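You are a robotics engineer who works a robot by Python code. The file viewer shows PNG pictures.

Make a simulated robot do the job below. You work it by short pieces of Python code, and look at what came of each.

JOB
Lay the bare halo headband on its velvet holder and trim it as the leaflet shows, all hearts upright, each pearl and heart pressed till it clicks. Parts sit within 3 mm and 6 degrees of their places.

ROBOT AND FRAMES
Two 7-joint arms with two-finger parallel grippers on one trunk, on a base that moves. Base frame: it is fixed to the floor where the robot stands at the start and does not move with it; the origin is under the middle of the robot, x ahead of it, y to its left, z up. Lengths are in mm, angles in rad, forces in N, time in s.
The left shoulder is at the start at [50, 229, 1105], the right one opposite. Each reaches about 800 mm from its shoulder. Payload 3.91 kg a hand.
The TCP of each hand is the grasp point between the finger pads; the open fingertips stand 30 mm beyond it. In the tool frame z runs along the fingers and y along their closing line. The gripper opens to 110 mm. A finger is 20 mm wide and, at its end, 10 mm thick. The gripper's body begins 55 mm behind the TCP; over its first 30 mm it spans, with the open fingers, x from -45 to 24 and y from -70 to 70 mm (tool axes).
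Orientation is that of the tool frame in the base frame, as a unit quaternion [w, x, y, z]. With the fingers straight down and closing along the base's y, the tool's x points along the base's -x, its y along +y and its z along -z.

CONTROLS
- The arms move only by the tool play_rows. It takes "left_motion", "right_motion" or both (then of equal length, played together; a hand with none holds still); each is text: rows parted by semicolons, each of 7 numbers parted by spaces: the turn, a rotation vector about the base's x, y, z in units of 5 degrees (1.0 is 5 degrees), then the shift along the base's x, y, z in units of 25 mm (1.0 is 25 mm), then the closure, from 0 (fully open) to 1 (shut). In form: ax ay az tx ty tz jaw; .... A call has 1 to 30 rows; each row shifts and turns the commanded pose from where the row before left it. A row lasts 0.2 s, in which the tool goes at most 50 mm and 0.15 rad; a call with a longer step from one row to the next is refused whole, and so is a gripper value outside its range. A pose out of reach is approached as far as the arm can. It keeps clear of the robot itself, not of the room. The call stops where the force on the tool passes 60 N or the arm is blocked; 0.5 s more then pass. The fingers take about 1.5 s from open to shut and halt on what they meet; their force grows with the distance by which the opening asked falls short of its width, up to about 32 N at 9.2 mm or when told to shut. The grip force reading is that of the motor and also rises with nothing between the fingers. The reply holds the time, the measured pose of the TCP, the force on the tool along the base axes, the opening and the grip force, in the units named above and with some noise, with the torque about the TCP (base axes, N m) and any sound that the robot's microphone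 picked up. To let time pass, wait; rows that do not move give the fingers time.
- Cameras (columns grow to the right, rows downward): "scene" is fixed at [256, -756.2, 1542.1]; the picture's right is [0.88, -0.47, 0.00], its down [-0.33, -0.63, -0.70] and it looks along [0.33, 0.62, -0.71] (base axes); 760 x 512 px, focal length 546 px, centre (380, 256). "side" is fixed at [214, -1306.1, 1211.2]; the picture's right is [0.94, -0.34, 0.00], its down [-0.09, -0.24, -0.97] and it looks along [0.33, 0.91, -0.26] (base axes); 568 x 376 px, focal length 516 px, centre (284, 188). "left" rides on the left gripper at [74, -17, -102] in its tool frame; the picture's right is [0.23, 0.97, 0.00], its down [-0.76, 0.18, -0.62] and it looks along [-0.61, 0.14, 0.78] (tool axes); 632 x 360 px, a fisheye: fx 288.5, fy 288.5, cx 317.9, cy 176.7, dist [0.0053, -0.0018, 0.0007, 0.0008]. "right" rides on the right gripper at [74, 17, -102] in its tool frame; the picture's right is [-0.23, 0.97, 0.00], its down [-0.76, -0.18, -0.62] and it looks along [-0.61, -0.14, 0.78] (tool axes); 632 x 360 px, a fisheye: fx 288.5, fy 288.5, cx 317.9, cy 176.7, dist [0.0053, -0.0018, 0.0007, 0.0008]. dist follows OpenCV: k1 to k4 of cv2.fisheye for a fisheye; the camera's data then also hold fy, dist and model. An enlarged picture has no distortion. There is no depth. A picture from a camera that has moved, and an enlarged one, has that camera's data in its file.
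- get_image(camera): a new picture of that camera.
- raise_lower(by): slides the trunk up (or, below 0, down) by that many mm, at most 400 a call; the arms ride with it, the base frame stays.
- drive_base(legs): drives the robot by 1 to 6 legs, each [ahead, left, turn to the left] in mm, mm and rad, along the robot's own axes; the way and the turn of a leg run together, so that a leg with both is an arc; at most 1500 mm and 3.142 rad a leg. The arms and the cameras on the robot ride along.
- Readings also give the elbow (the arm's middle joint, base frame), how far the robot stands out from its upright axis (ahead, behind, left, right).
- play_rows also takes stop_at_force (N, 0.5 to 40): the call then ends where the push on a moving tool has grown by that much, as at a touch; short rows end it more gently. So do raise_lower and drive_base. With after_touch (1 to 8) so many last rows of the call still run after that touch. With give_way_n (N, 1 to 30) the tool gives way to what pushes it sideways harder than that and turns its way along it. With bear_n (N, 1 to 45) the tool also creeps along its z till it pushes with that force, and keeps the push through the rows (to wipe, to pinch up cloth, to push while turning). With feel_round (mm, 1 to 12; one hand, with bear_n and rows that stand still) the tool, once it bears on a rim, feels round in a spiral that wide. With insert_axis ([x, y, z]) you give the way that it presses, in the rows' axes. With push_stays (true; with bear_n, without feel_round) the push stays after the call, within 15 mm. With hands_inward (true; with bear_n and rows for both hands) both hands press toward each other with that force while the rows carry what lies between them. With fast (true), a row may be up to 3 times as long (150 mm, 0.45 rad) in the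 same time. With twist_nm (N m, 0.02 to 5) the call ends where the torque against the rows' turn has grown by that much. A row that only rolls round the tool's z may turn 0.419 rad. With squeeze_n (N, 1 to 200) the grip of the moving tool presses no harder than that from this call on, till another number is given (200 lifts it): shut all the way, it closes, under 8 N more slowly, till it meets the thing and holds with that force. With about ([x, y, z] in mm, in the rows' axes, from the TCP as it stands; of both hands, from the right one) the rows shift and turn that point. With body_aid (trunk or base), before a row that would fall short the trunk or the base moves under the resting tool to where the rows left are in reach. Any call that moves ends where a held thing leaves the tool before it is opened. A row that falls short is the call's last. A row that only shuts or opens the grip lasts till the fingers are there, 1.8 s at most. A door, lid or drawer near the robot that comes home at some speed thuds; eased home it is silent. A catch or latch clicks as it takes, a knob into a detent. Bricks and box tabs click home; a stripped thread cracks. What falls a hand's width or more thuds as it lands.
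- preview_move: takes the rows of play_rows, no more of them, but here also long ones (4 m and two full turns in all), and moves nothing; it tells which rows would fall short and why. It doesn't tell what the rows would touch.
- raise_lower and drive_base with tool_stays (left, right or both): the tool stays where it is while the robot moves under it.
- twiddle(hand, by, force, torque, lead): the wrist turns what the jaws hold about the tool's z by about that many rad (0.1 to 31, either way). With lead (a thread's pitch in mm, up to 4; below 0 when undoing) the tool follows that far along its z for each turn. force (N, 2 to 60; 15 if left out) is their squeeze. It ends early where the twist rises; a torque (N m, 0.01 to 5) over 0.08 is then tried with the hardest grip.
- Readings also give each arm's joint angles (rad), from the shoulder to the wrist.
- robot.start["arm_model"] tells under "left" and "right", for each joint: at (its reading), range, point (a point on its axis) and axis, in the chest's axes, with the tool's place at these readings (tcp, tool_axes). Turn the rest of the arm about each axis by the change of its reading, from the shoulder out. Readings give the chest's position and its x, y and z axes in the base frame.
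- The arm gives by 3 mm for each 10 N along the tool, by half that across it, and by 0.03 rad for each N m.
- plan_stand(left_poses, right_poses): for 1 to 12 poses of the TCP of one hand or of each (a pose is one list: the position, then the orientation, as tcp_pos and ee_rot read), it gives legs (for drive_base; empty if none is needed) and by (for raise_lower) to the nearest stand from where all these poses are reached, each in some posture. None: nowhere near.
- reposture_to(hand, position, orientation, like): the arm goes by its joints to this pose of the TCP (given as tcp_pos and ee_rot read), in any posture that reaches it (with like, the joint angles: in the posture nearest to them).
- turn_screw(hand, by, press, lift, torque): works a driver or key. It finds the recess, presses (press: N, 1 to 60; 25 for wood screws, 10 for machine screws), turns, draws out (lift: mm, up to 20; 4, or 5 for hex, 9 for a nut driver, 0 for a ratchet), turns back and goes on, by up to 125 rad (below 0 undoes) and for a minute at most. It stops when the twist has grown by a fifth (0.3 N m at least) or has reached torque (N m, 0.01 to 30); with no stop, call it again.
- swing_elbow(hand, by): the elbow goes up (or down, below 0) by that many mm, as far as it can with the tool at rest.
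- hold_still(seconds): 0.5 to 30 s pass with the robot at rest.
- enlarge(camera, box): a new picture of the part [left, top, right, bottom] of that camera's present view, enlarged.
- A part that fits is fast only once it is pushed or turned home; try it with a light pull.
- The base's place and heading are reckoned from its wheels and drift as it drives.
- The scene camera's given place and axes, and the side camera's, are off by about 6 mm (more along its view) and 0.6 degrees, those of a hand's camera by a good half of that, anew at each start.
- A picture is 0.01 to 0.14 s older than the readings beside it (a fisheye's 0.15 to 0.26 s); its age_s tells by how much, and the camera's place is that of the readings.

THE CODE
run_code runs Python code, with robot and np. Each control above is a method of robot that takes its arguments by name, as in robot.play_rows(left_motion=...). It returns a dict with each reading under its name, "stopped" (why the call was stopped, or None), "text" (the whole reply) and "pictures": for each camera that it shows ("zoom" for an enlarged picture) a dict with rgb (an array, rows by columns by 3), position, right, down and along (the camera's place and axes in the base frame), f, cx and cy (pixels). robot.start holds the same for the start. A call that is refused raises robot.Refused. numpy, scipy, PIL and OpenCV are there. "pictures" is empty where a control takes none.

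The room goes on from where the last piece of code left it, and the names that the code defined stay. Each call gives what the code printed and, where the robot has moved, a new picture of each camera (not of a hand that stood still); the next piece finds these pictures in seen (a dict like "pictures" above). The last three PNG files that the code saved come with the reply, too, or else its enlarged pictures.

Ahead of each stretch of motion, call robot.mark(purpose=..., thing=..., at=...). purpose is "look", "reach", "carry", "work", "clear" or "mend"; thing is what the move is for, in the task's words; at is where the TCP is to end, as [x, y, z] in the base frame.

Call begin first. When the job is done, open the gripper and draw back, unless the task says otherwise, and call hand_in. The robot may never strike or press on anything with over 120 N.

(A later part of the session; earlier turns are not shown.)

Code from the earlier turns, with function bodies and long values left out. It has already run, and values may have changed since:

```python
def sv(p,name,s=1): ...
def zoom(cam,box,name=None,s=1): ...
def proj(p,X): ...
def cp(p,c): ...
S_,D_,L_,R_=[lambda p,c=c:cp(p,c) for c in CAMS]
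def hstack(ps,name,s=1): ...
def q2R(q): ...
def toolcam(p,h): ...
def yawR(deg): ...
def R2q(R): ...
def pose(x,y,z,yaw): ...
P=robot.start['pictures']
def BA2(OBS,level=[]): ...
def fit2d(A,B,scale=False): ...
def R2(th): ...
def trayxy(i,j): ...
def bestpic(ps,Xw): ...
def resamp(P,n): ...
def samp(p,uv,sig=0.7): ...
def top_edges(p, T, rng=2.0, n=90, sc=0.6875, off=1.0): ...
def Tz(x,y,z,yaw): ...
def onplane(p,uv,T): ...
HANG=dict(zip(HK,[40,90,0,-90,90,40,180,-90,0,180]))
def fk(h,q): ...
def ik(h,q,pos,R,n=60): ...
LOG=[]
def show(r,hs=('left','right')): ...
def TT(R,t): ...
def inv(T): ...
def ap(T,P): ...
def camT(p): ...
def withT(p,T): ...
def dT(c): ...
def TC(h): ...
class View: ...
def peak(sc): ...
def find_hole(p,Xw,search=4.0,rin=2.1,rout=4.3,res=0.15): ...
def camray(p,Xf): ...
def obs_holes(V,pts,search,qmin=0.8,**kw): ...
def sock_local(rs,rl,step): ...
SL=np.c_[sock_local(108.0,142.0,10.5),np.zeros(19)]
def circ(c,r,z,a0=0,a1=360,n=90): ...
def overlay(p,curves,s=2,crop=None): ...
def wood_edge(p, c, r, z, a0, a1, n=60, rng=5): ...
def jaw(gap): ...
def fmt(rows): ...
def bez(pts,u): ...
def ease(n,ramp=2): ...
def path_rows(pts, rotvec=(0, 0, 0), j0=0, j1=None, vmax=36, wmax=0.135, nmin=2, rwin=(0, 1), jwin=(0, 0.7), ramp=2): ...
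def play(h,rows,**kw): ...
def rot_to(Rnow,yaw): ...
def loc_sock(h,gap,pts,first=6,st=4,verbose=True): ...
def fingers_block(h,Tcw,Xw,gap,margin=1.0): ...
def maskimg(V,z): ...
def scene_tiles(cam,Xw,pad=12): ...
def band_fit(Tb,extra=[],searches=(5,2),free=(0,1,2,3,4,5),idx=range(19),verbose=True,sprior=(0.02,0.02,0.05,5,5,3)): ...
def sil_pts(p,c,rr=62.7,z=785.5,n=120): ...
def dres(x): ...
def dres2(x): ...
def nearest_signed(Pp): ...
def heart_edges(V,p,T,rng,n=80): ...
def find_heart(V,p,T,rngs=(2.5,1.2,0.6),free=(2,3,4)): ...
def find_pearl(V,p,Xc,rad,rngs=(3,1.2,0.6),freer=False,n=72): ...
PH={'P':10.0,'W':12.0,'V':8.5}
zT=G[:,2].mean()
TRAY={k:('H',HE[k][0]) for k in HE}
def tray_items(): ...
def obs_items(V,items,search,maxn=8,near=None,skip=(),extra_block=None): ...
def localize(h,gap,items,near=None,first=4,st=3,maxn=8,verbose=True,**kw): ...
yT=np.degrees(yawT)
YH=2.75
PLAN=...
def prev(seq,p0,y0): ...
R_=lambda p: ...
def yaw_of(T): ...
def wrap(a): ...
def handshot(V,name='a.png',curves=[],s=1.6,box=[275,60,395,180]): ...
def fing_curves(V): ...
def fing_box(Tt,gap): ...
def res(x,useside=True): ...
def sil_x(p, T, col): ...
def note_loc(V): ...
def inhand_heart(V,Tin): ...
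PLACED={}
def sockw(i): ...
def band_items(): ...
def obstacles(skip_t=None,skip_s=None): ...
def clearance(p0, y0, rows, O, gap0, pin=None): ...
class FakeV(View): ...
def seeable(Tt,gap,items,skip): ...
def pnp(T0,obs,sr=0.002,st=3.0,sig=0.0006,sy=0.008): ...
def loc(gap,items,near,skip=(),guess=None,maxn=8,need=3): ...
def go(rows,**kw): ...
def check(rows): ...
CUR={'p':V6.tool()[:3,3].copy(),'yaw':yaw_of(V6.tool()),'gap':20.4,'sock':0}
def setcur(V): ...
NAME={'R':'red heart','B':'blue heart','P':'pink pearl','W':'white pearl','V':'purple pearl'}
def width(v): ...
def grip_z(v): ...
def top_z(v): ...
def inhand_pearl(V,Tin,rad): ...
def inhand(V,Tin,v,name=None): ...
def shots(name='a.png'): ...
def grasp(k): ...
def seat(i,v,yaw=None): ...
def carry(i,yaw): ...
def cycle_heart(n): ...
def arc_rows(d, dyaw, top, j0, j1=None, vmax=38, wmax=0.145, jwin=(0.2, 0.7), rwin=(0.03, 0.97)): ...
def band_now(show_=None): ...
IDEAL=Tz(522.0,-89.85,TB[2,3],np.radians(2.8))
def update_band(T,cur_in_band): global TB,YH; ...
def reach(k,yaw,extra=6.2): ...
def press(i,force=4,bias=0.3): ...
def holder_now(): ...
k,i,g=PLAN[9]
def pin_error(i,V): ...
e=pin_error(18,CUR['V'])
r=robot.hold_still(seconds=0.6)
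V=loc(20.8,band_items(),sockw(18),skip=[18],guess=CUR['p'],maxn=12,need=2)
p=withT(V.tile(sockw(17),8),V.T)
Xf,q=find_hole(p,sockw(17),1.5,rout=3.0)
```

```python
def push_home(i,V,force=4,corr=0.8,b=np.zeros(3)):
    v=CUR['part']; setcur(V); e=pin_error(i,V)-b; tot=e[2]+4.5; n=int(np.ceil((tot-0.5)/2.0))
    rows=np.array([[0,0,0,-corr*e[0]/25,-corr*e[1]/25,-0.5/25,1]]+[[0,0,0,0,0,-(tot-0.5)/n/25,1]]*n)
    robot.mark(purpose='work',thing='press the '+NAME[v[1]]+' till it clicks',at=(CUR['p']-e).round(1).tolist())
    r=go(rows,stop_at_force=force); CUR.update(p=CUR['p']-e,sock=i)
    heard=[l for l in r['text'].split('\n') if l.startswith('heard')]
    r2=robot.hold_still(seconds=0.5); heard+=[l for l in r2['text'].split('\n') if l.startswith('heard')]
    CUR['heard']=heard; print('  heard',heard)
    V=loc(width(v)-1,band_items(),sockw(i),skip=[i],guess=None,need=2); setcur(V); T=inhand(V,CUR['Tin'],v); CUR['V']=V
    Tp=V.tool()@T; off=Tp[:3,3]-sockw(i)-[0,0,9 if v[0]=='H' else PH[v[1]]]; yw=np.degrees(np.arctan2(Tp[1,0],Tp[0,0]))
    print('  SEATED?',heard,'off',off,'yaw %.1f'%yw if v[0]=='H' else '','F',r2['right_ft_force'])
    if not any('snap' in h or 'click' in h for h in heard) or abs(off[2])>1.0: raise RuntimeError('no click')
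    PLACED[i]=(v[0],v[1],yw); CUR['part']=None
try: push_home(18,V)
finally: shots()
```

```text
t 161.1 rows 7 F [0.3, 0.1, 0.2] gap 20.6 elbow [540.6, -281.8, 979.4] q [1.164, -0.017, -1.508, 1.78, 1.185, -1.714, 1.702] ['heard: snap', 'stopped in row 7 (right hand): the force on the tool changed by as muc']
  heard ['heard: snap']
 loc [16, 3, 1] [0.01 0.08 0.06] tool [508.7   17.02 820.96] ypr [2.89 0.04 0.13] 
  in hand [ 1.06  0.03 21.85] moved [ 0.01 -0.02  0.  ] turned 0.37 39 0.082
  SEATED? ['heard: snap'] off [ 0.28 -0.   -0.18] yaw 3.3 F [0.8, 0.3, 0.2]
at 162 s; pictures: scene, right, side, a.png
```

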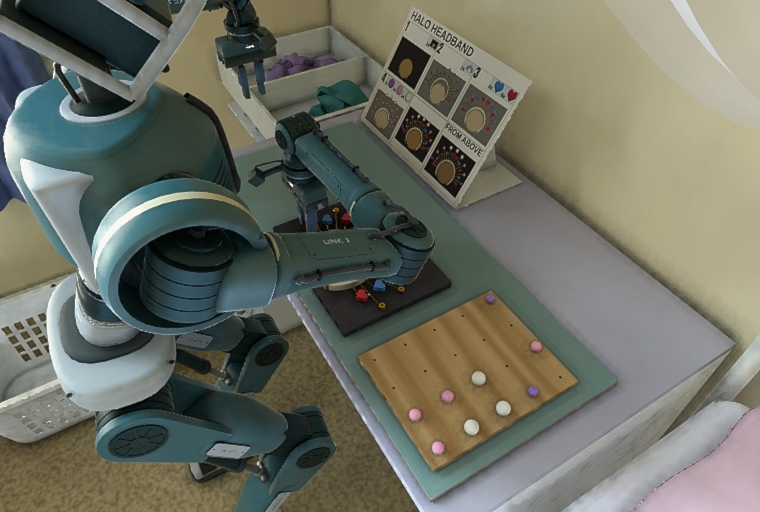

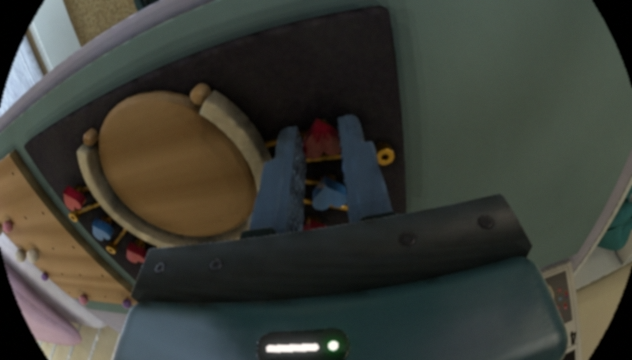

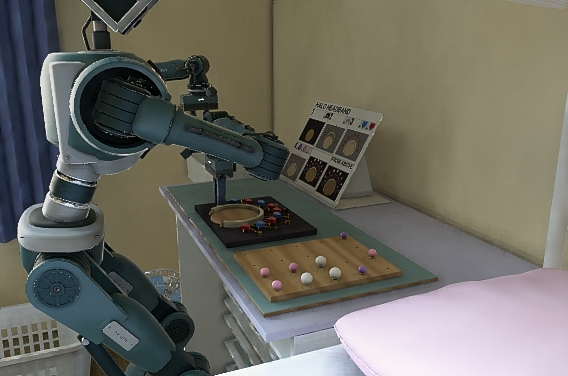

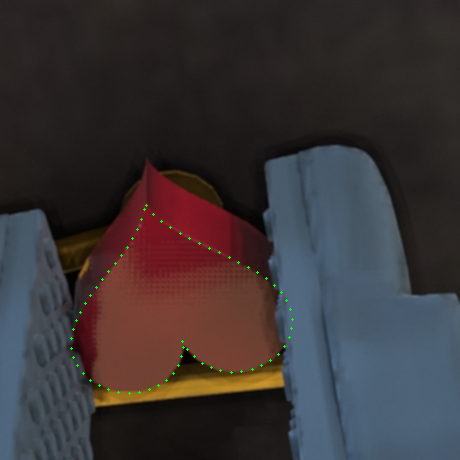

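```python
PPLAN=[((4,3),17),((4,1),15),((1,1),13),((2,1),11),((2,0),9),((1,0),7),((0,1),5),((0,0),3),((3,0),1)]
keep=dict(PLACED); ys=np.arange(-60,121,15); print(ys)
for k,i in PPLAN:
    v=TRAY[k]; O=obstacles(None,i); O=O[O[:,3]>sockw(i)[2]+1]
    print(i,v,[float(clearance(sockw(i)+[0,0,PH[v[1]]+24.5],y_,np.array([[0,0,0,0,0,0.01,jaw(width(v)+5)]]),O,width(v)+5)[0]) for y_ in ys], seeable(TT(yawR(75),sockw(i)+[0,0,35+10]),width(v),band_items(),i)); PLACED[i]=v
PLACED.clear(); PLACED.update(keep)
```

```text
[-60 -45 -30 -15   0  15  30  45  60  75  90 105 120]
17 ('P', 'V') [6.1, 7.3, 8.3, 6.7, 6.0, 7.6, 8.2, 6.4, 6.6, 9.9, 12.7, 8.2, 6.1] [8, 9, 10, 11, 12, 13, 14, 15, 16, 18]
15 ('P', 'P') [6.5, 6.5, 4.7, 4.9, 6.7, 6.2, 4.7, 6.8, 11.6, 10.5, 6.1, 4.7, 6.5] [9, 10, 11, 12, 13, 14, 16, 17, 18]
13 ('P', 'P') [5.7, 4.9, 5.7, 6.8, 5.3, 5.1, 8.5, 13.8, 8.4, 5.1, 5.3, 6.8, 5.7] [9, 10, 11, 12, 14, 15, 16, 17, 18]
11 ('P', 'W') [2.9, 4.5, 4.5, 2.9, 5.0, 10.4, 11.5, 5.9, 2.9, 4.2, 4.7, 2.9, 2.9] [9, 10, 12, 13, 14, 15, 16, 17, 18]
9 ('P', 'W') [4.8, 3.8, 3.2, 6.9, 12.4, 9.1, 4.2, 3.0, 4.8, 4.1, 3.0, 3.2, 4.8] [7, 8, 10, 12, 13, 14, 16, 18]
7 ('P', 'W') [3.0, 4.3, 9.1, 12.7, 6.9, 3.2, 3.8, 4.8, 3.2, 3.0, 4.2, 4.8, 3.0] [4, 5, 6, 8, 10, 18]
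5 ('P', 'P') [6.8, 11.6, 10.5, 6.1, 4.7, 6.5, 6.5, 4.7, 4.9, 6.7, 6.2, 4.7, 6.8] [0, 2, 3, 4, 7]
3 ('P', 'P') [13.8, 8.4, 5.1, 5.3, 6.8, 5.7, 4.9, 5.7, 6.8, 5.3, 5.1, 8.5, 13.8] [0, 1, 2]
1 ('P', 'V') [7.5, 6.0, 7.7, 8.2, 6.3, 6.1, 8.0, 8.0, 6.1, 7.0, 10.8, 11.7, 7.5] [0, 5]
at 162 s; pictures: none, as the robot has not moved
```

```python
PY={17:75,15:62,13:45,11:24,9:3,7:-15,5:-38,3:-45,1:-20}
def grasp_pearl(k):
    v=TRAY[k]; it=tray_items(); gp=np.r_[trayxy(*k),grip_z(v)]
    V=loc(CUR['gap'],it,gp,guess=CUR['p']); setcur(V)
    own=[(o,e) for o,e in zip(V.ob,V.e) if o[0]==k]
    if not own or own[0][1]>0.35: raise RuntimeError('part is not where expected')
    d=gp+[0,0,2]-CUR['p']
    r=go(path_rows([[d[0],d[1],d[2]*.35],d],j0=jaw(CUR['gap']),vmax=8,ramp=1)); robot.hold_still(seconds=0.5)
    V=loc(CUR['gap'],it,gp,guess=gp+[0,0,2]); setcur(V); d=gp-CUR['p']
    dt=V.tool()[:3,:3].T@d; print('  last bit',d,'in tool',dt)
    if np.hypot(d[0],d[1])<0.25: d[:2]=0
    r=go(np.array([[0,0,0,*(d/25),jaw(CUR['gap'])],[0,0,0,0,0,0,1]]))
    if r['stopped'] or abs(r['right_finger_gap']-width(v))>3: raise RuntimeError('bad grasp')
    robot.hold_still(seconds=0.5)
    CUR['gap']=r['right_finger_gap']; V=loc(width(v)-1,it,gp,skip=[k],guess=gp); setcur(V)
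    Tin=inv(V.tool())@Tz(*it[k][1],0); CUR['Tin0']=Tin
    CUR['Tin']=inhand(V,Tin,v); CUR['part']=v; CUR['from']=k; CUR['V']=V
def side_shot(Xw,name,curves=[],w=22,s=2):
    uv=proj(D_(P['side']),Xw)[0]; p=D_(zoom('side',[int(uv[0]-w),int(uv[1]-w*.66),int(uv[0]+w),int(uv[1]+w*.66)])); sv({'rgb':overlay(p,curves,s)},name); return p
k,i=PPLAN[0]
try:
    reach(k,PY[i]); grasp_pearl(k)
finally: shots()
side_shot(np.r_[trayxy(*k),zT+10],'b.png');
```

```text
reach (4, 3) purple pearl top 42 clear [9.2 0. ] [11.7  0. ] over own top by 10.0
 t 162.2 rows 1 F [0.7, 1.1, 0.3] gap 26.3 elbow [540.6, -281.8, 979.4] q [1.162, -0.017, -1.508, 1.78, 1.183, -1.716, 1.707] []
 t 165.7 rows 15 F [-0.3, 0.5, -0.8] gap 26.3 elbow [486.5, -498.8, 1042.3] q [1.321, 0.75, -1.449, 1.532, 1.395, -1.513, -0.538] []
band [2, 3, 4, 5, 6, 7, 8, 9, 10, 11, 12, 13, 14, 15, 16, 17, 18] [0.1  0.18 0.15 0.25 0.18 0.29 0.14 0.24 0.14 0.19 0.14 0.13 0.15 0.19 0.33 0.35 0.45] centre [521.17 -89.78] yaw 3.00 max dev 1.34
 loc [(4, 3), (4, 2), (3, 3), (2, 3)] [0.28 0.13 0.04 0.09] tool [ 721.09 -306.28  830.63] ypr [75.11 -0.23  0.07] off [-2.05 -0.58  1.85]
 t 167.2 rows 4 F [0.0, -0.4, -0.8] gap 26.3 elbow [489.6, -499.6, 1039.6] q [1.29, 0.735, -1.457, 1.501, 1.372, -1.478, -0.548] []
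 loc [(4, 3), (4, 2), (3, 3), (2, 3), (1, 3)] [0.17 0.1  0.12 0.04 0.04] tool [ 723.72 -305.7   811.19] ypr [75.14 -0.22  0.12] off [ 0.57  0.   -0.65]
  last bit [-0.57 -0.   -1.35] in tool [0.15 0.55 1.35]
 t 168.6 rows 2 F [0.0, -1.4, 0.9] gap 13.0 elbow [489.7, -496.8, 1034.4] q [1.288, 0.735, -1.457, 1.501, 1.37, -1.477, -0.548] []
 loc [(4, 2), (3, 3), (2, 3), (1, 3)] [0.01 0.05 0.09 0.05] tool [ 723.69 -305.78  810.34] ypr [75.15 -0.23  0.02] off [ 0.54 -0.08  0.5 ]
  in hand [-0.24  0.04 25.  ] moved [-0.4 -0.5  0. ] turned 0.00 37 0.059
at 169 s; pictures: scene, right, side, a.png, b.png
```

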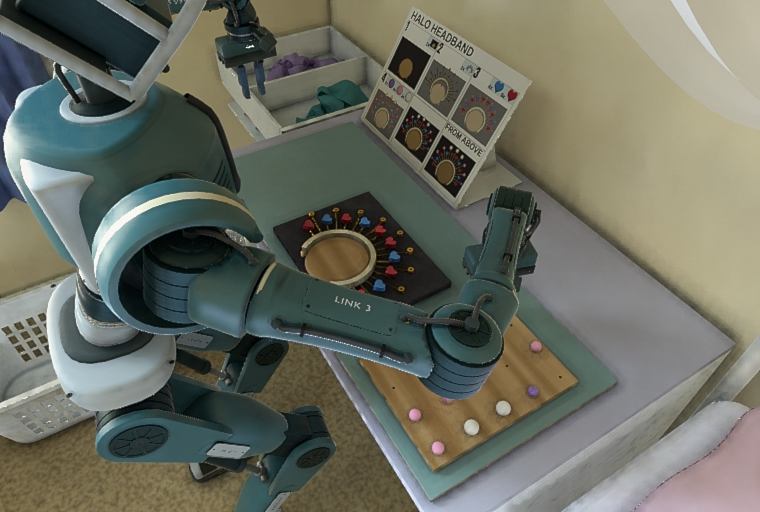

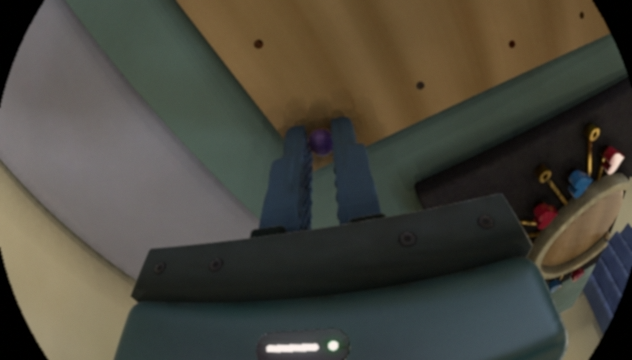

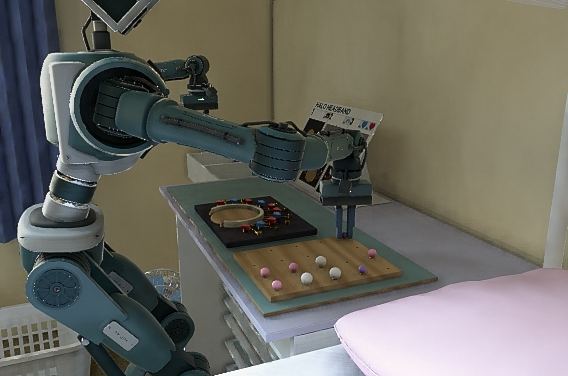

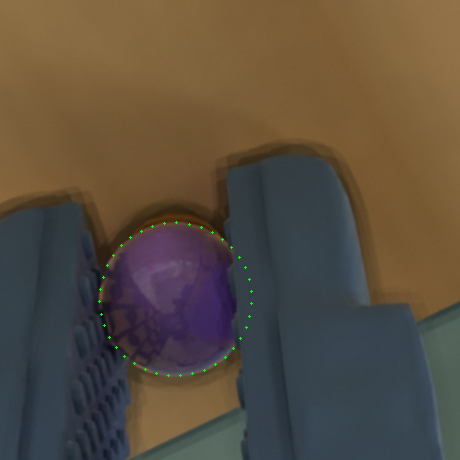

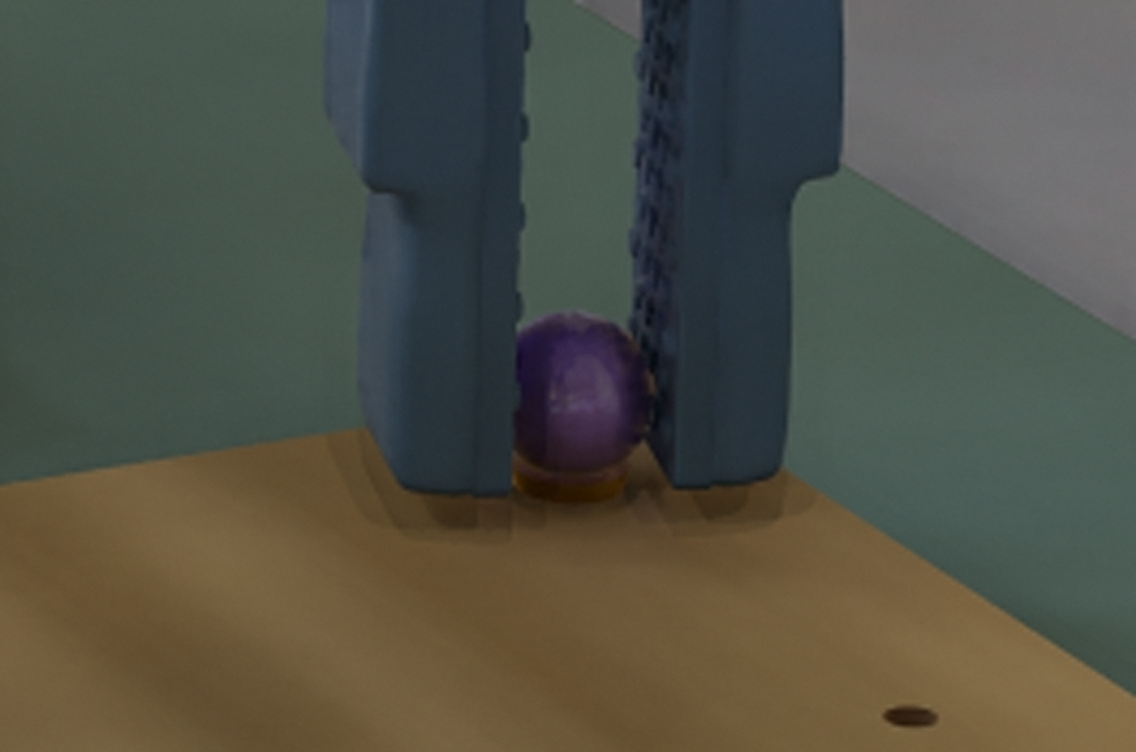

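```python
try:
    carry(17,PY[17])
    V=loc(14,band_items(),sockw(17),skip=[17],guess=CUR['p']); CUR['Tin']=inhand(V,CUR['Tin'],CUR['part']); print(pin_error(17,V))
finally: shots()
Xc=(V.tool()@CUR['Tin'])[:3,3]
side_shot(sockw(17)+[0,0,12],'b.png',[(np.array([Xc-[0,0,h] for h in np.arange(-7.5,16,1.0)]),(0,255,0)),(circ(sockw(17),5.35,sockw(17)[2],n=20),(255,255,0))],w=20);
```

```text
carry to 17 top 46 clear [ 9.8 14.3]
 t 172.8 rows 16 F [0.5, -0.1, -0.2] gap 13.0 elbow [550.0, -249.6, 1014.6] q [1.285, -0.12, -1.539, 1.616, 1.288, -1.644, 0.41] []
 loc [16, 18, 15, 14, 13, 12, 11, 9] [0.04 0.04 0.09 0.02 0.06 0.04 0.01 0.05] tool [527.88  52.4  837.89] ypr [75.06 -0.27  0.  ] off [-0.69  0.62  0.09]
  in hand [-0.08  0.09 25.  ] moved [0.17 0.05 0.  ] turned 0.00 35 0.096
[-0.74  0.63 14.09]
at 173 s; pictures: scene, right, side, a.png, b.png
```

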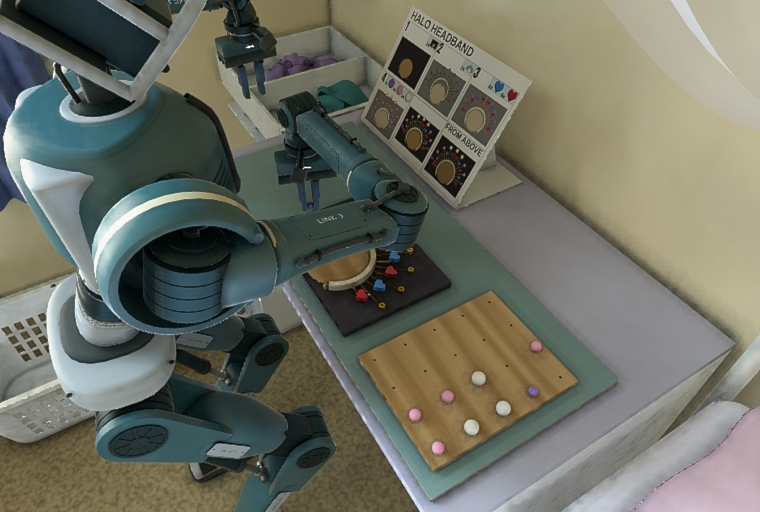

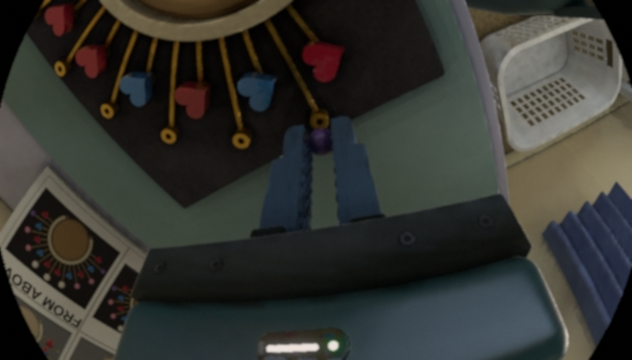

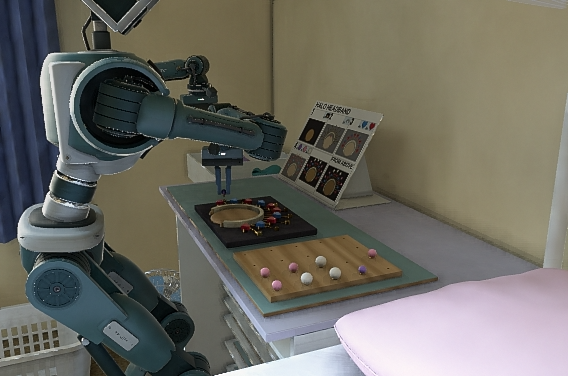

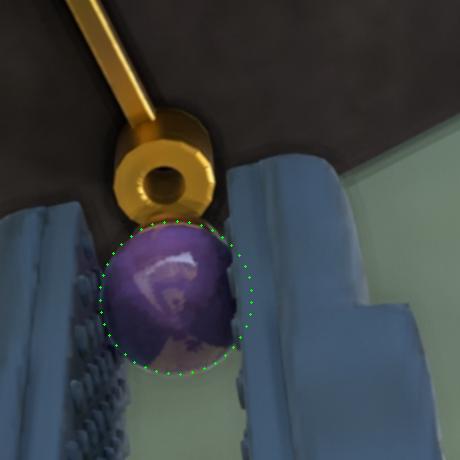

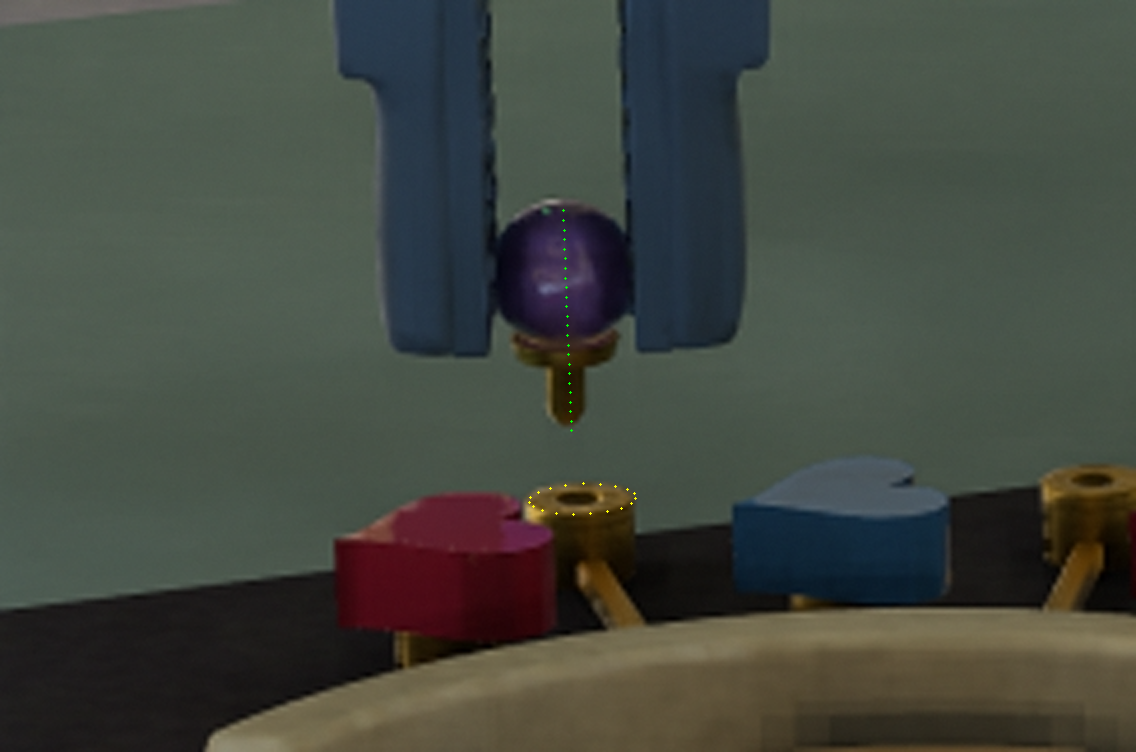

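```python
def press_pearl(i,V=None,bias=0.25):
    v=CUR['part']
    if V is None:
        V=loc(width(v)-1,band_items(),sockw(i),skip=[i],guess=CUR['p']); CUR['Tin']=inhand(V,CUR['Tin'],v)
    setcur(V); b=ap(IDEAL,SL[i])-sockw(i); b*=min(0.5,bias/max(np.linalg.norm(b),1e-6))
    e=pin_error(i,V)-b; d=np.r_[-e[:2],9.2-e[2]]; print('  pin',e,'bias',b[:2])
    go(np.array([[0,0,0,d[0]*.7/25,d[1]*.7/25,d[2]*.45/25,1],[0,0,0,d[0]*.3/25,d[1]*.3/25,d[2]*.55/25,1]])); robot.hold_still(seconds=0.5)
    V=loc(width(v)-1,band_items(),sockw(i),skip=[i],guess=CUR['p']+d); e=pin_error(i,V); print('  pin',e)
    if np.hypot(e[0],e[1])>1.6: raise RuntimeError('pin far off')
    push_home(i,V,corr=0.7,b=b)
try: press_pearl(17,V)
finally: shots()
side_shot(sockw(17)+[0,0,12],'b.png',w=20);
```

```text
pin [-0.99  0.65 14.09] bias [ 0.25 -0.02]
 t 174.1 rows 2 F [0.1, -0.9, 0.1] gap 13.0 elbow [549.4, -252.4, 1011.0] q [1.274, -0.119, -1.55, 1.609, 1.278, -1.634, 0.412] []
 loc [16, 18, 15, 14, 13, 12, 11, 9] [0.03 0.01 0.07 0.03 0.05 0.06 0.04 0.05] tool [528.64  51.96 831.71] ypr [74.57 -0.26  0.04] off [-0.23  0.21 -1.29]
  pin [-0.01  0.2   7.91]
 t 176.6 rows 7 F [0.2, -0.4, -0.4] gap 13.0 elbow [549.8, -249.5, 1006.3] q [1.262, -0.117, -1.562, 1.599, 1.262, -1.62, 0.403] ['heard: snap', 'stopped in row 7 (right hand): the force on the tool changed by as muc']
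  heard ['heard: snap']
 loc [16, 18, 15, 14, 13, 12, 11, 9] [0.03 0.04 0.07 0.01 0.03 0.05 0.01 0.01] tool [528.72  51.91 823.3 ] ypr [74.88 -0.35 -0.07] 
  in hand [ 0.02  0.08 25.  ] moved [ 0.09 -0.01  0.  ] turned 0.00 31 0.113
  SEATED? ['heard: snap'] off [ 0.11  0.03 -0.5 ]  F [-1.5, -0.3, -0.1]
at 177 s; pictures: scene, right, side, a.png, b.png
```

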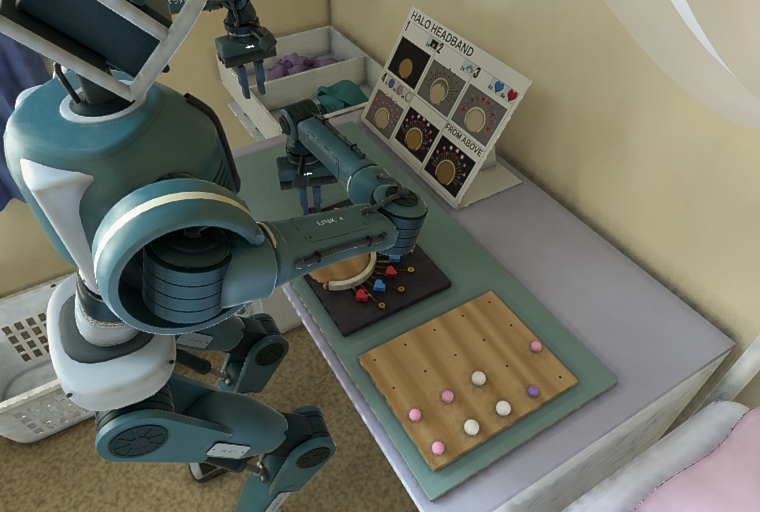

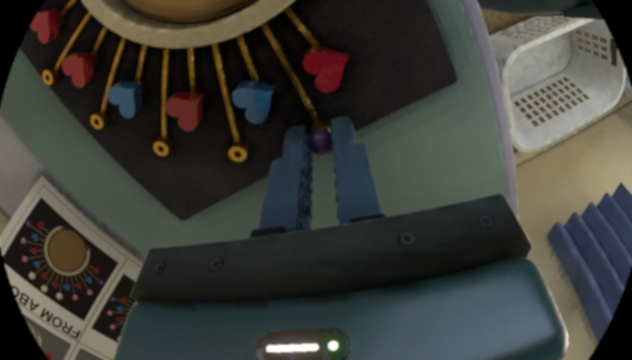

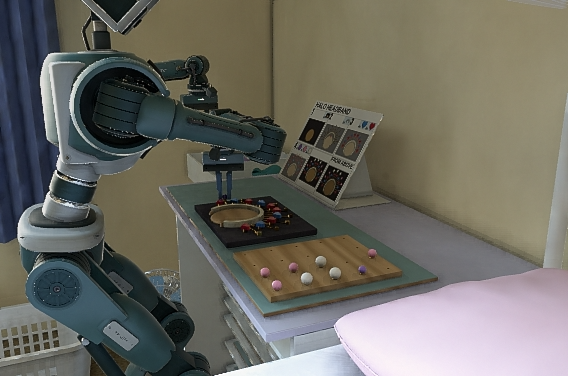

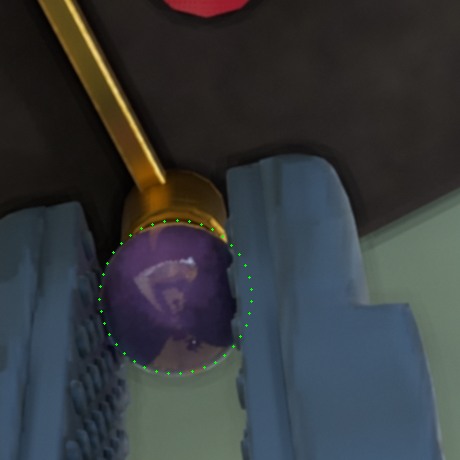

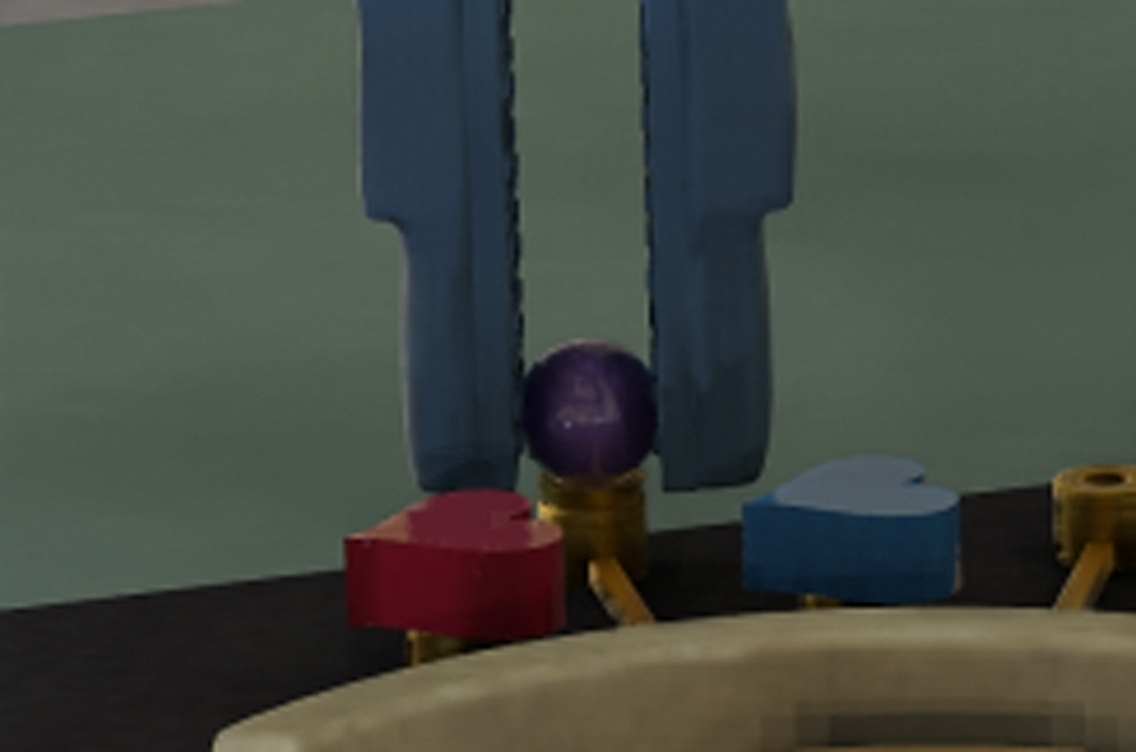

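```python
def grasp_pearl(k):
    v=TRAY[k]; it=tray_items(); gp=np.r_[trayxy(*k),grip_z(v)]
    V=loc(CUR['gap'],it,gp,guess=CUR['p']); setcur(V)
    own=[(o,e) for o,e in zip(V.ob,V.e) if o[0]==k]
    if own and own[0][1]>0.4: raise RuntimeError('part is not where expected')
    d=gp-CUR['p']
    r=go(path_rows([[d[0],d[1],d[2]*.35],d],j0=jaw(CUR['gap']),vmax=8,ramp=1)); robot.hold_still(seconds=0.5)
    V=loc(CUR['gap'],it,gp,guess=gp); setcur(V); d=gp-CUR['p']
    dt=V.tool()[:3,:3].T@d; print('  last bit',d,'in tool',dt); rows=[[0,0,0,0,0,0,1]]
    if abs(dt[1])>0.6 or d[2]<-1.5: rows=[[0,0,0,*(d/25),jaw(CUR['gap'])]]+rows
    r=go(np.array(rows))
    if r['stopped'] or abs(r['right_finger_gap']-width(v))>3: raise RuntimeError('bad grasp')
    robot.hold_still(seconds=0.5)
    CUR['gap']=r['right_finger_gap']; V=loc(width(v)-1,it,gp,skip=[k],guess=gp); setcur(V)
    Tin=inv(V.tool())@Tz(*it[k][1],0); CUR['Tin0']=Tin
    CUR['Tin']=inhand(V,Tin,v); CUR['part']=v; CUR['from']=k; CUR['V']=V
def cycle_pearl(n):
    k,i=PPLAN[n]; reach(k,PY[i],extra=7.3); grasp_pearl(k); carry(i,PY[i]); press_pearl(i)
try: cycle_pearl(1)
finally: shots()
```

```text
reach (4, 1) pink pearl top 42 clear [9.6 0. ] [12.5  0. ] over own top by 4.8
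 t 177.7 rows 1 F [0.1, -0.4, -0.3] gap 20.1 elbow [549.8, -249.5, 1006.3] q [1.262, -0.117, -1.562, 1.599, 1.262, -1.62, 0.403] []
 t 182.0 rows 19 F [0.2, -0.1, -0.6] gap 29.2 elbow [451.5, -545.9, 1046.5] q [1.281, 0.935, -1.365, 1.414, 1.403, -1.517, -0.62] []
band [0, 1, 2, 3, 4, 5, 7, 8, 9, 10, 11, 12, 13, 14, 15, 16, 18] [0.12 0.11 0.17 0.21 0.19 0.26 0.27 0.12 0.24 0.14 0.23 0.13 0.13 0.24 0.23 0.28 0.47] centre [521.64 -89.58] yaw 2.67 max dev 0.71
 loc [(4, 1), (3, 1), (4, 0), (3, 2), (2, 2), (3, 3), (2, 3), (1, 2)] [0.2  0.15 0.1  0.05 0.05 0.06 0.05 0.03] tool [ 728.89 -427.65  831.57] ypr [62.15  0.27 -0.18] off [-0.09 -2.09 -0.19]
 t 183.5 rows 4 F [0.5, 0.3, -0.7] gap 29.2 elbow [450.2, -539.9, 1034.5] q [1.246, 0.92, -1.374, 1.395, 1.384, -1.477, -0.62] []
 loc [(4, 1), (3, 1), (4, 0), (3, 2), (2, 2), (3, 3), (2, 3)] [0.2  0.13 0.08 0.02 0.04 0.03 0.02] tool [ 729.68 -425.14  811.77] ypr [62.14  0.2  -0.23] off [0.71 0.42 0.43]
  last bit [-0.71 -0.42 -0.43] in tool [0.7  0.43 0.43]
 t 184.8 rows 1 F [-0.6, 0.0, 0.2] gap 16.5 elbow [450.4, -541.2, 1040.2] q [1.246, 0.92, -1.374, 1.396, 1.384, -1.477, -0.62] []
 loc [(3, 1), (4, 0), (3, 2), (2, 2), (3, 3), (2, 3)] [0.09 0.03 0.03 0.05 0.06 0.04] tool [ 729.68 -425.09  812.14] ypr [62.14  0.21 -0.31] off [0.71 0.47 0.8 ]
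  in hand [ 0.29 -0.   25.3 ] moved [-0.36 -0.55  0.  ] turned 0.00 41 0.051
carry to 15 top 46 clear [ 9.6 16.2]
 t 189.3 rows 18 F [0.2, -0.1, 0.8] gap 16.5 elbow [553.1, -257.5, 1015.3] q [1.283, -0.091, -1.489, 1.478, 1.278, -1.644, 0.461] []
 loc [14, 16, 13, 17, 12, 18, 11, 10] [0.03 0.02 0.05 0.01 0.03 0.03 0.01 0.04] tool [581.09  43.25 837.5 ] ypr [62.07 -0.3   0.15] off [ 0.83  3.18 -2.1 ]
  in hand [ 0.26 -0.05 25.3 ] moved [-0.02 -0.04  0.  ] turned 0.00 36 0.055
  pin [ 0.84  3.47 11.9 ] bias [ 0.04 -0.07]
 t 190.6 rows 2 F [0.6, -0.1, 0.0] gap 16.5 elbow [549.9, -261.9, 1012.7] q [1.279, -0.08, -1.491, 1.494, 1.274, -1.644, 0.466] []
 loc [14, 16, 13, 17, 12, 18, 11, 10] [0.01 0.01 0.06 0.03 0.04 0.02 0.06 0.05] tool [580.    40.   835.84] ypr [62.1  -0.22  0.22] off [-0.25  0.22  1.04]
  pin [-0.28  0.13 10.24]
 t 193.4 rows 9 F [0.2, -0.5, 0.3] gap 16.5 elbow [547.4, -266.6, 1011.1] q [1.264, -0.077, -1.504, 1.485, 1.257, -1.627, 0.459] ['heard: snap', 'stopped in row 9 (right hand): the force on the tool changed by as muc']
  heard ['heard: snap']
 loc [14, 16, 13, 17, 12, 18, 11, 10] [0.02 0.02 0.07 0.01 0.03 0.02 0.03 0.06] tool [580.5   40.11 825.2 ] ypr [62.26 -0.18  0.05] 
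  in hand [ 0.29 -0.01 25.3 ] moved [0.03 0.04 0.  ] turned 0.00 37 0.061
  SEATED? ['heard: snap'] off [ 0.25  0.12 -0.39]  F [0.7, -0.5, 0.0]
at 194 s; pictures: scene, right, side, a.png
```

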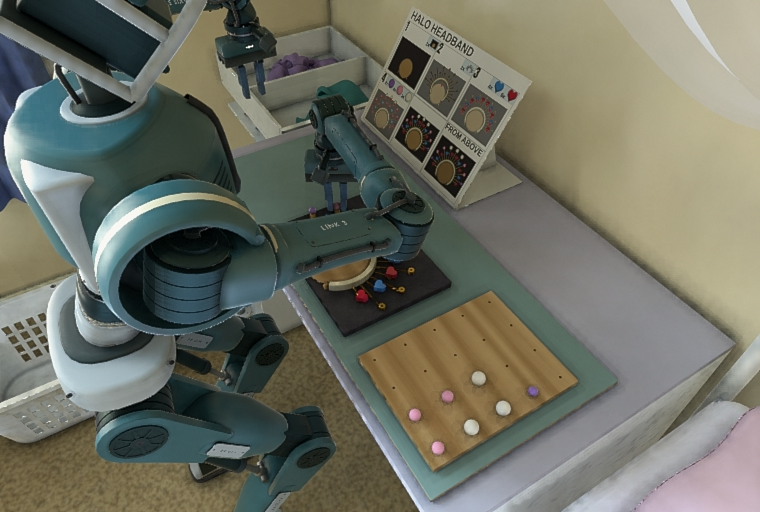

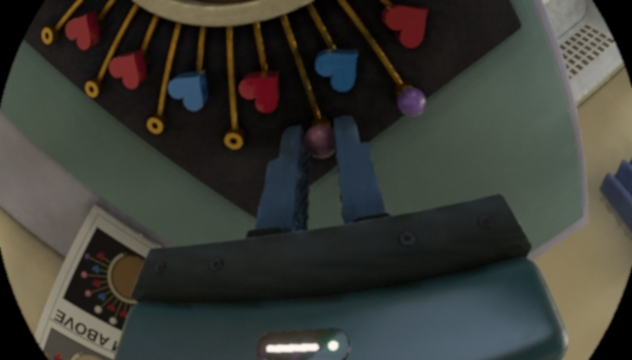

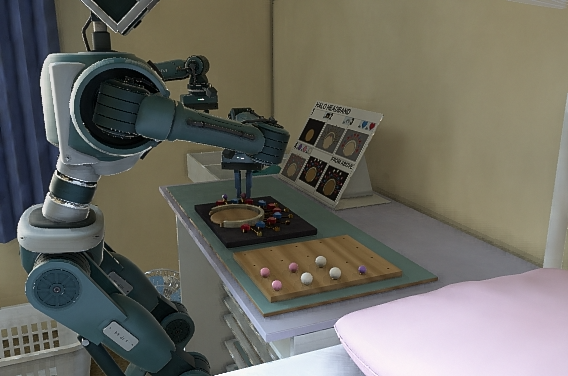

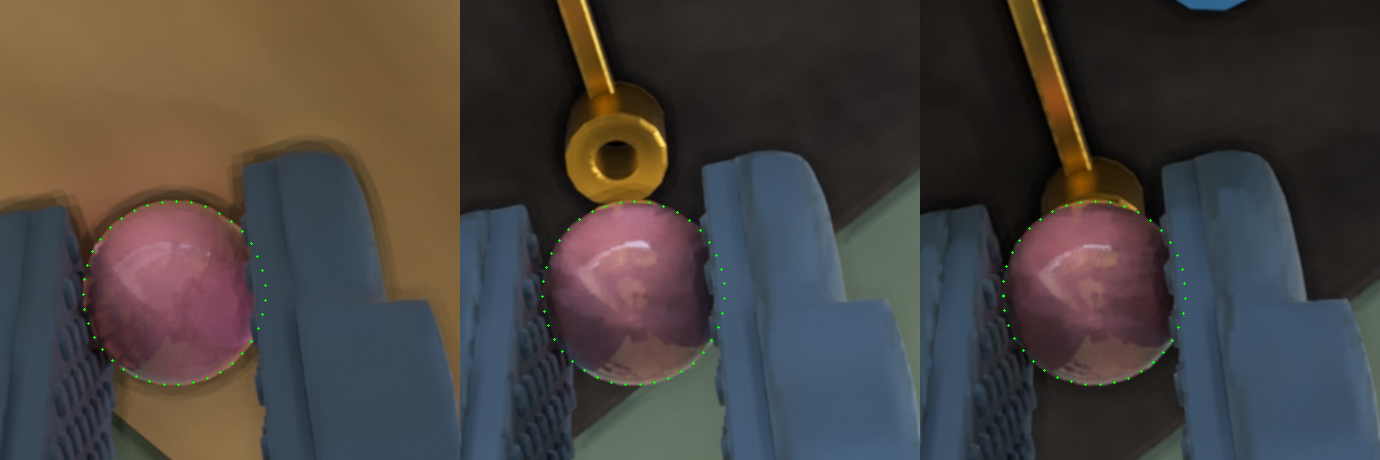

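```python
try: cycle_pearl(2)
finally: shots()
```

```text
reach (1, 1) pink pearl top 42 clear [13.  0.] [16.4  0. ] over own top by 4.0
 t 194.4 rows 1 F [-0.6, 0.3, 0.0] gap 24.1 elbow [547.4, -266.6, 1011.1] q [1.264, -0.079, -1.506, 1.487, 1.255, -1.628, 0.469] []
 t 198.5 rows 18 F [-0.2, 0.4, 0.5] gap 29.2 elbow [307.8, -612.1, 1081.9] q [1.056, 1.461, -1.29, 2.152, 1.396, -1.403, -0.086] []
band [0, 1, 2, 3, 4, 5, 6, 7, 8, 9, 10, 11, 12, 13, 14, 15, 16, 18] [0.12 0.15 0.09 0.25 0.16 0.28 0.18 0.27 0.15 0.23 0.07 0.22 0.13 0.2  0.2  0.3  0.26 0.44] centre [521.81 -90.51] yaw 2.49 max dev 1.46
 loc [(1, 1), (0, 1), (1, 0), (1, 2), (0, 2), (2, 0), (2, 2), (1, 3)] [0.04 0.07 0.01 0.05 0.12 0.05 0.03 0.01] tool [ 549.12 -436.32  833.6 ] ypr [44.69 -0.25 -0.07] off [-0.07 -2.02  1.83]
 t 200.0 rows 4 F [0.4, -0.3, -0.2] gap 29.2 elbow [310.1, -612.4, 1072.3] q [1.016, 1.435, -1.316, 2.133, 1.346, -1.354, -0.072] []
 loc [(1, 1), (0, 1), (1, 0), (1, 2), (0, 2), (2, 0), (0, 3), (3, 0)] [0.   0.06 0.02 0.12 0.13 0.01 0.08 0.14] tool [ 549.63 -433.67  811.67] ypr [44.72 -0.27 -0.04] off [0.44 0.63 0.33]
  last bit [-0.44 -0.63 -0.33] in tool [ 0.76 -0.14  0.33]
 t 201.3 rows 1 F [-0.1, 0.4, 0.3] gap 16.0 elbow [310.1, -612.4, 1072.3] q [1.016, 1.436, -1.316, 2.133, 1.346, -1.354, -0.072] []
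 loc [(0, 1), (1, 0), (1, 2), (0, 2), (2, 0), (0, 3), (3, 0)] [0.06 0.02 0.11 0.13 0.01 0.08 0.13] tool [ 549.6  -433.72  811.74] ypr [44.72 -0.27 -0.04] off [0.41 0.58 0.4 ]
  in hand [ 0.75  0.07 24.9 ] moved [-0.06  0.17  0.  ] turned 0.00 42 0.026
carry to 13 top 46 clear [ 9.7 15.3]
 t 205.6 rows 17 F [0.1, 0.1, -0.8] gap 16.0 elbow [552.1, -281.1, 1008.6] q [1.267, -0.007, -1.429, 1.436, 1.251, -1.663, 0.623] []
 loc [14, 12, 15, 11, 16, 10, 17, 9] [0.02 0.01 0.03 0.08 0.02 0.06 0.03 0.01] tool [624.38   9.72 837.98] ypr [44.72 -0.02  0.19] off [ 0.69  0.24 -1.22]
  in hand [ 0.74  0.07 24.9 ] moved [-0.01 -0.01  0.  ] turned 0.00 38 0.042
  pin [ 0.69  0.1  12.78] bias [-0.07  0.24]
 t 206.8 rows 2 F [-0.3, 0.7, 0.4] gap 16.0 elbow [553.3, -284.2, 1008.5] q [1.262, -0.007, -1.435, 1.436, 1.248, -1.658, 0.627] []
 loc [14, 12, 15, 11, 16, 10, 17, 9] [0.03 0.02 0.03 0.08 0.02 0.06 0.03 0.02] tool [623.42  10.1  834.89] ypr [44.72  0.03  0.21] off [-0.27  0.48  0.49]
  pin [-0.37  0.7   9.69]
 t 209.2 rows 8 F [-0.2, -0.6, 0.1] gap 16.0 elbow [551.4, -287.8, 1007.2] q [1.246, -0.005, -1.445, 1.431, 1.232, -1.644, 0.62] ['heard: snap', 'stopped in row 7 (right hand): the force on the tool changed by as muc']
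  heard ['heard: snap']
 loc [14, 12, 15, 11, 16, 10, 17, 9] [0.03 0.01 0.05 0.03 0.01 0.04 0.05 0.02] tool [623.7    9.3  825.38] ypr [44.8  -0.17  0.16] 
  in hand [ 0.74  0.08 24.9 ] moved [0.01 0.01 0.  ] turned 0.00 44 0.056
  SEATED? ['heard: snap'] off [ 0.01 -0.07  0.19]  F [0.1, 0.8, 0.9]
at 210 s; pictures: scene, right, side, a.png
```

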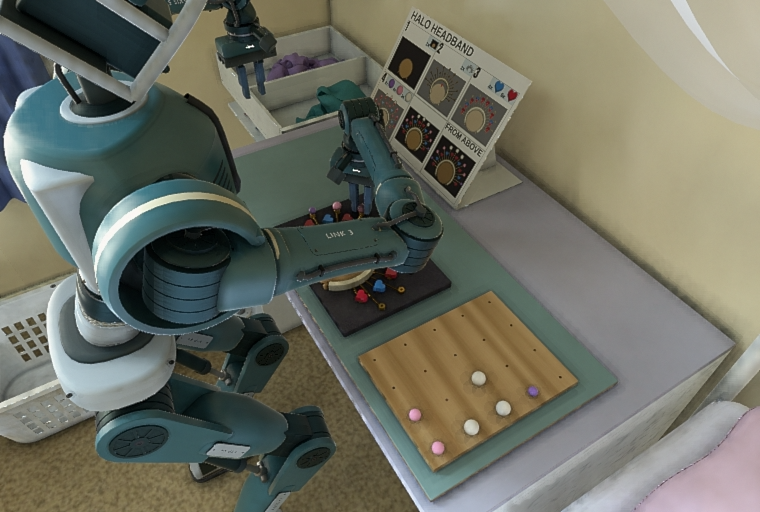

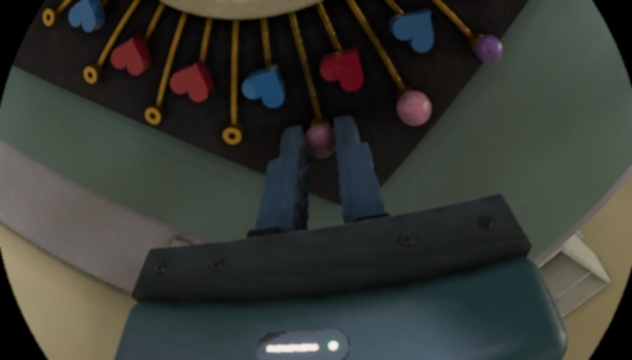

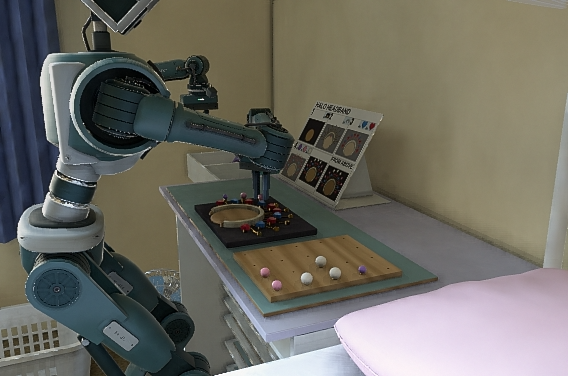

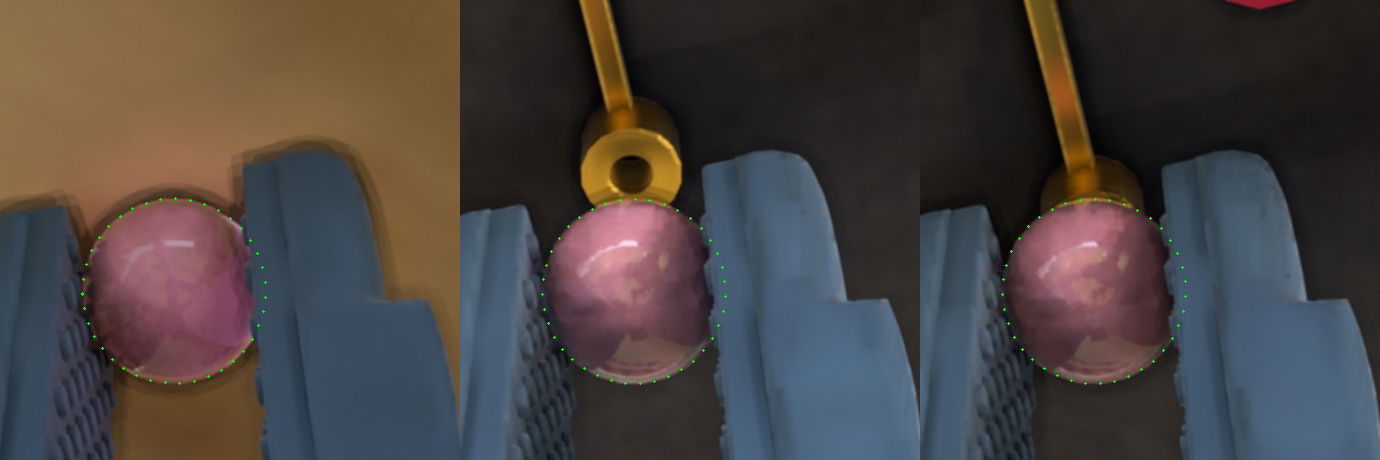

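```python
try: cycle_pearl(3)
finally: shots()
```

```text
reach (2, 1) white pearl top 42 clear [14.3  0. ] [17.5  0. ] over own top by 4.4
 t 210.3 rows 1 F [-0.4, 0.0, 0.0] gap 23.3 elbow [551.4, -287.8, 1007.2] q [1.246, -0.005, -1.445, 1.431, 1.232, -1.644, 0.62] []
 t 214.2 rows 17 F [0.1, -0.7, 0.0] gap 32.9 elbow [354.4, -600.2, 1054.1] q [1.045, 1.272, -1.194, 1.941, 1.388, -1.506, 0.223] []
band [0, 1, 2, 3, 4, 5, 7, 9, 10, 11, 12, 13, 14, 15, 16, 18] [0.06 0.2  0.13 0.23 0.17 0.27 0.27 0.24 0.1  0.2  0.1  0.24 0.17 0.28 0.26 0.42] centre [521.71 -90.41] yaw 2.35 max dev 1.73
 loc [(2, 1), (2, 2), (3, 1), (2, 0), (3, 0), (1, 0), (1, 2)] [0.11 0.08 0.06 0.02 0.05 0.08 0.08] tool [ 608.72 -431.88  836.7 ] ypr [24.01  0.04  0.14] off [-0.4  -0.49  0.94]
 t 215.7 rows 4 F [-0.7, 0.4, 0.3] gap 32.9 elbow [355.7, -595.0, 1047.6] q [1.002, 1.258, -1.215, 1.922, 1.349, -1.454, 0.223] []
 loc [(2, 1), (2, 2), (3, 1), (2, 0), (3, 0), (1, 0), (1, 2)] [0.08 0.05 0.01 0.02 0.06 0.06 0.07] tool [ 608.03 -431.47  813.22] ypr [24.02  0.04  0.18] off [-1.09 -0.09 -0.11]
  last bit [1.09 0.09 0.11] in tool [-1.03 -0.36 -0.12]
 t 217.0 rows 1 F [-0.5, 0.0, 0.1] gap 20.0 elbow [355.7, -595.0, 1047.6] q [1.004, 1.258, -1.215, 1.922, 1.349, -1.452, 0.223] []
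 loc [(2, 2), (2, 0), (3, 0), (1, 0), (1, 2), (2, 3), (1, 3)] [0.05 0.05 0.07 0.05 0.08 0.05 0.05] tool [ 608.06 -431.45  813.42] ypr [24.02  0.05  0.16] off [-1.05 -0.06  0.08]
  in hand [-1.06  0.08 24.57] moved [-0.05  0.53  0.  ] turned 0.00 45 0.024
carry to 11 top 46 clear [12.2 13.1]
 t 220.9 rows 15 F [-0.5, -0.3, -0.3] gap 20.0 elbow [552.5, -320.7, 1002.4] q [1.241, 0.105, -1.372, 1.468, 1.225, -1.691, 0.887] []
 loc [10, 12, 9, 13, 14, 8, 15, 7] [0.01 0.02 0.05 0.01 0.01 0.04 0.01 0.  ] tool [650.59 -34.03 840.21] ypr [24.08 -0.02  0.08] off [-0.56  0.6  -0.67]
  in hand [-1.08  0.06 24.57] moved [-0.02 -0.02  0.  ] turned 0.00 41 0.049
  pin [-0.52  0.4  13.33] bias [-0.02  0.25]
 t 222.3 rows 2 F [-0.1, 0.1, 0.6] gap 20.0 elbow [552.0, -319.9, 1005.9] q [1.234, 0.106, -1.374, 1.461, 1.22, -1.682, 0.88] []
 loc [10, 12, 9, 13, 14, 8, 15, 7] [0.01 0.03 0.05 0.01 0.03 0.05 0.02 0.01] tool [652.34 -34.96 835.95] ypr [24.06  0.01  0.04] off [ 1.24 -0.54 -0.13]
  pin [ 1.21 -0.32  9.07]
 t 224.8 rows 8 F [-0.9, 0.0, 0.3] gap 20.0 elbow [549.3, -317.5, 997.5] q [1.218, 0.106, -1.382, 1.454, 1.206, -1.669, 0.874] ['heard: snap', 'stopped in row 8 (right hand): the force on the tool changed by as muc']
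  heard ['heard: snap']
 loc [10, 12, 9, 13, 14, 8, 15, 7] [0.01 0.02 0.06 0.   0.01 0.05 0.01 0.02] tool [651.25 -34.65 826.87] ypr [24.19  0.05  0.21] 
  in hand [-1.07  0.05 24.57] moved [ 0.01 -0.01  0.  ] turned 0.00 42 0.04
  SEATED? ['heard: snap'] off [ 0.07  0.02 -0.01]  F [-0.6, -1.0, -0.1]
at 225 s; pictures: scene, right, side, a.png
```

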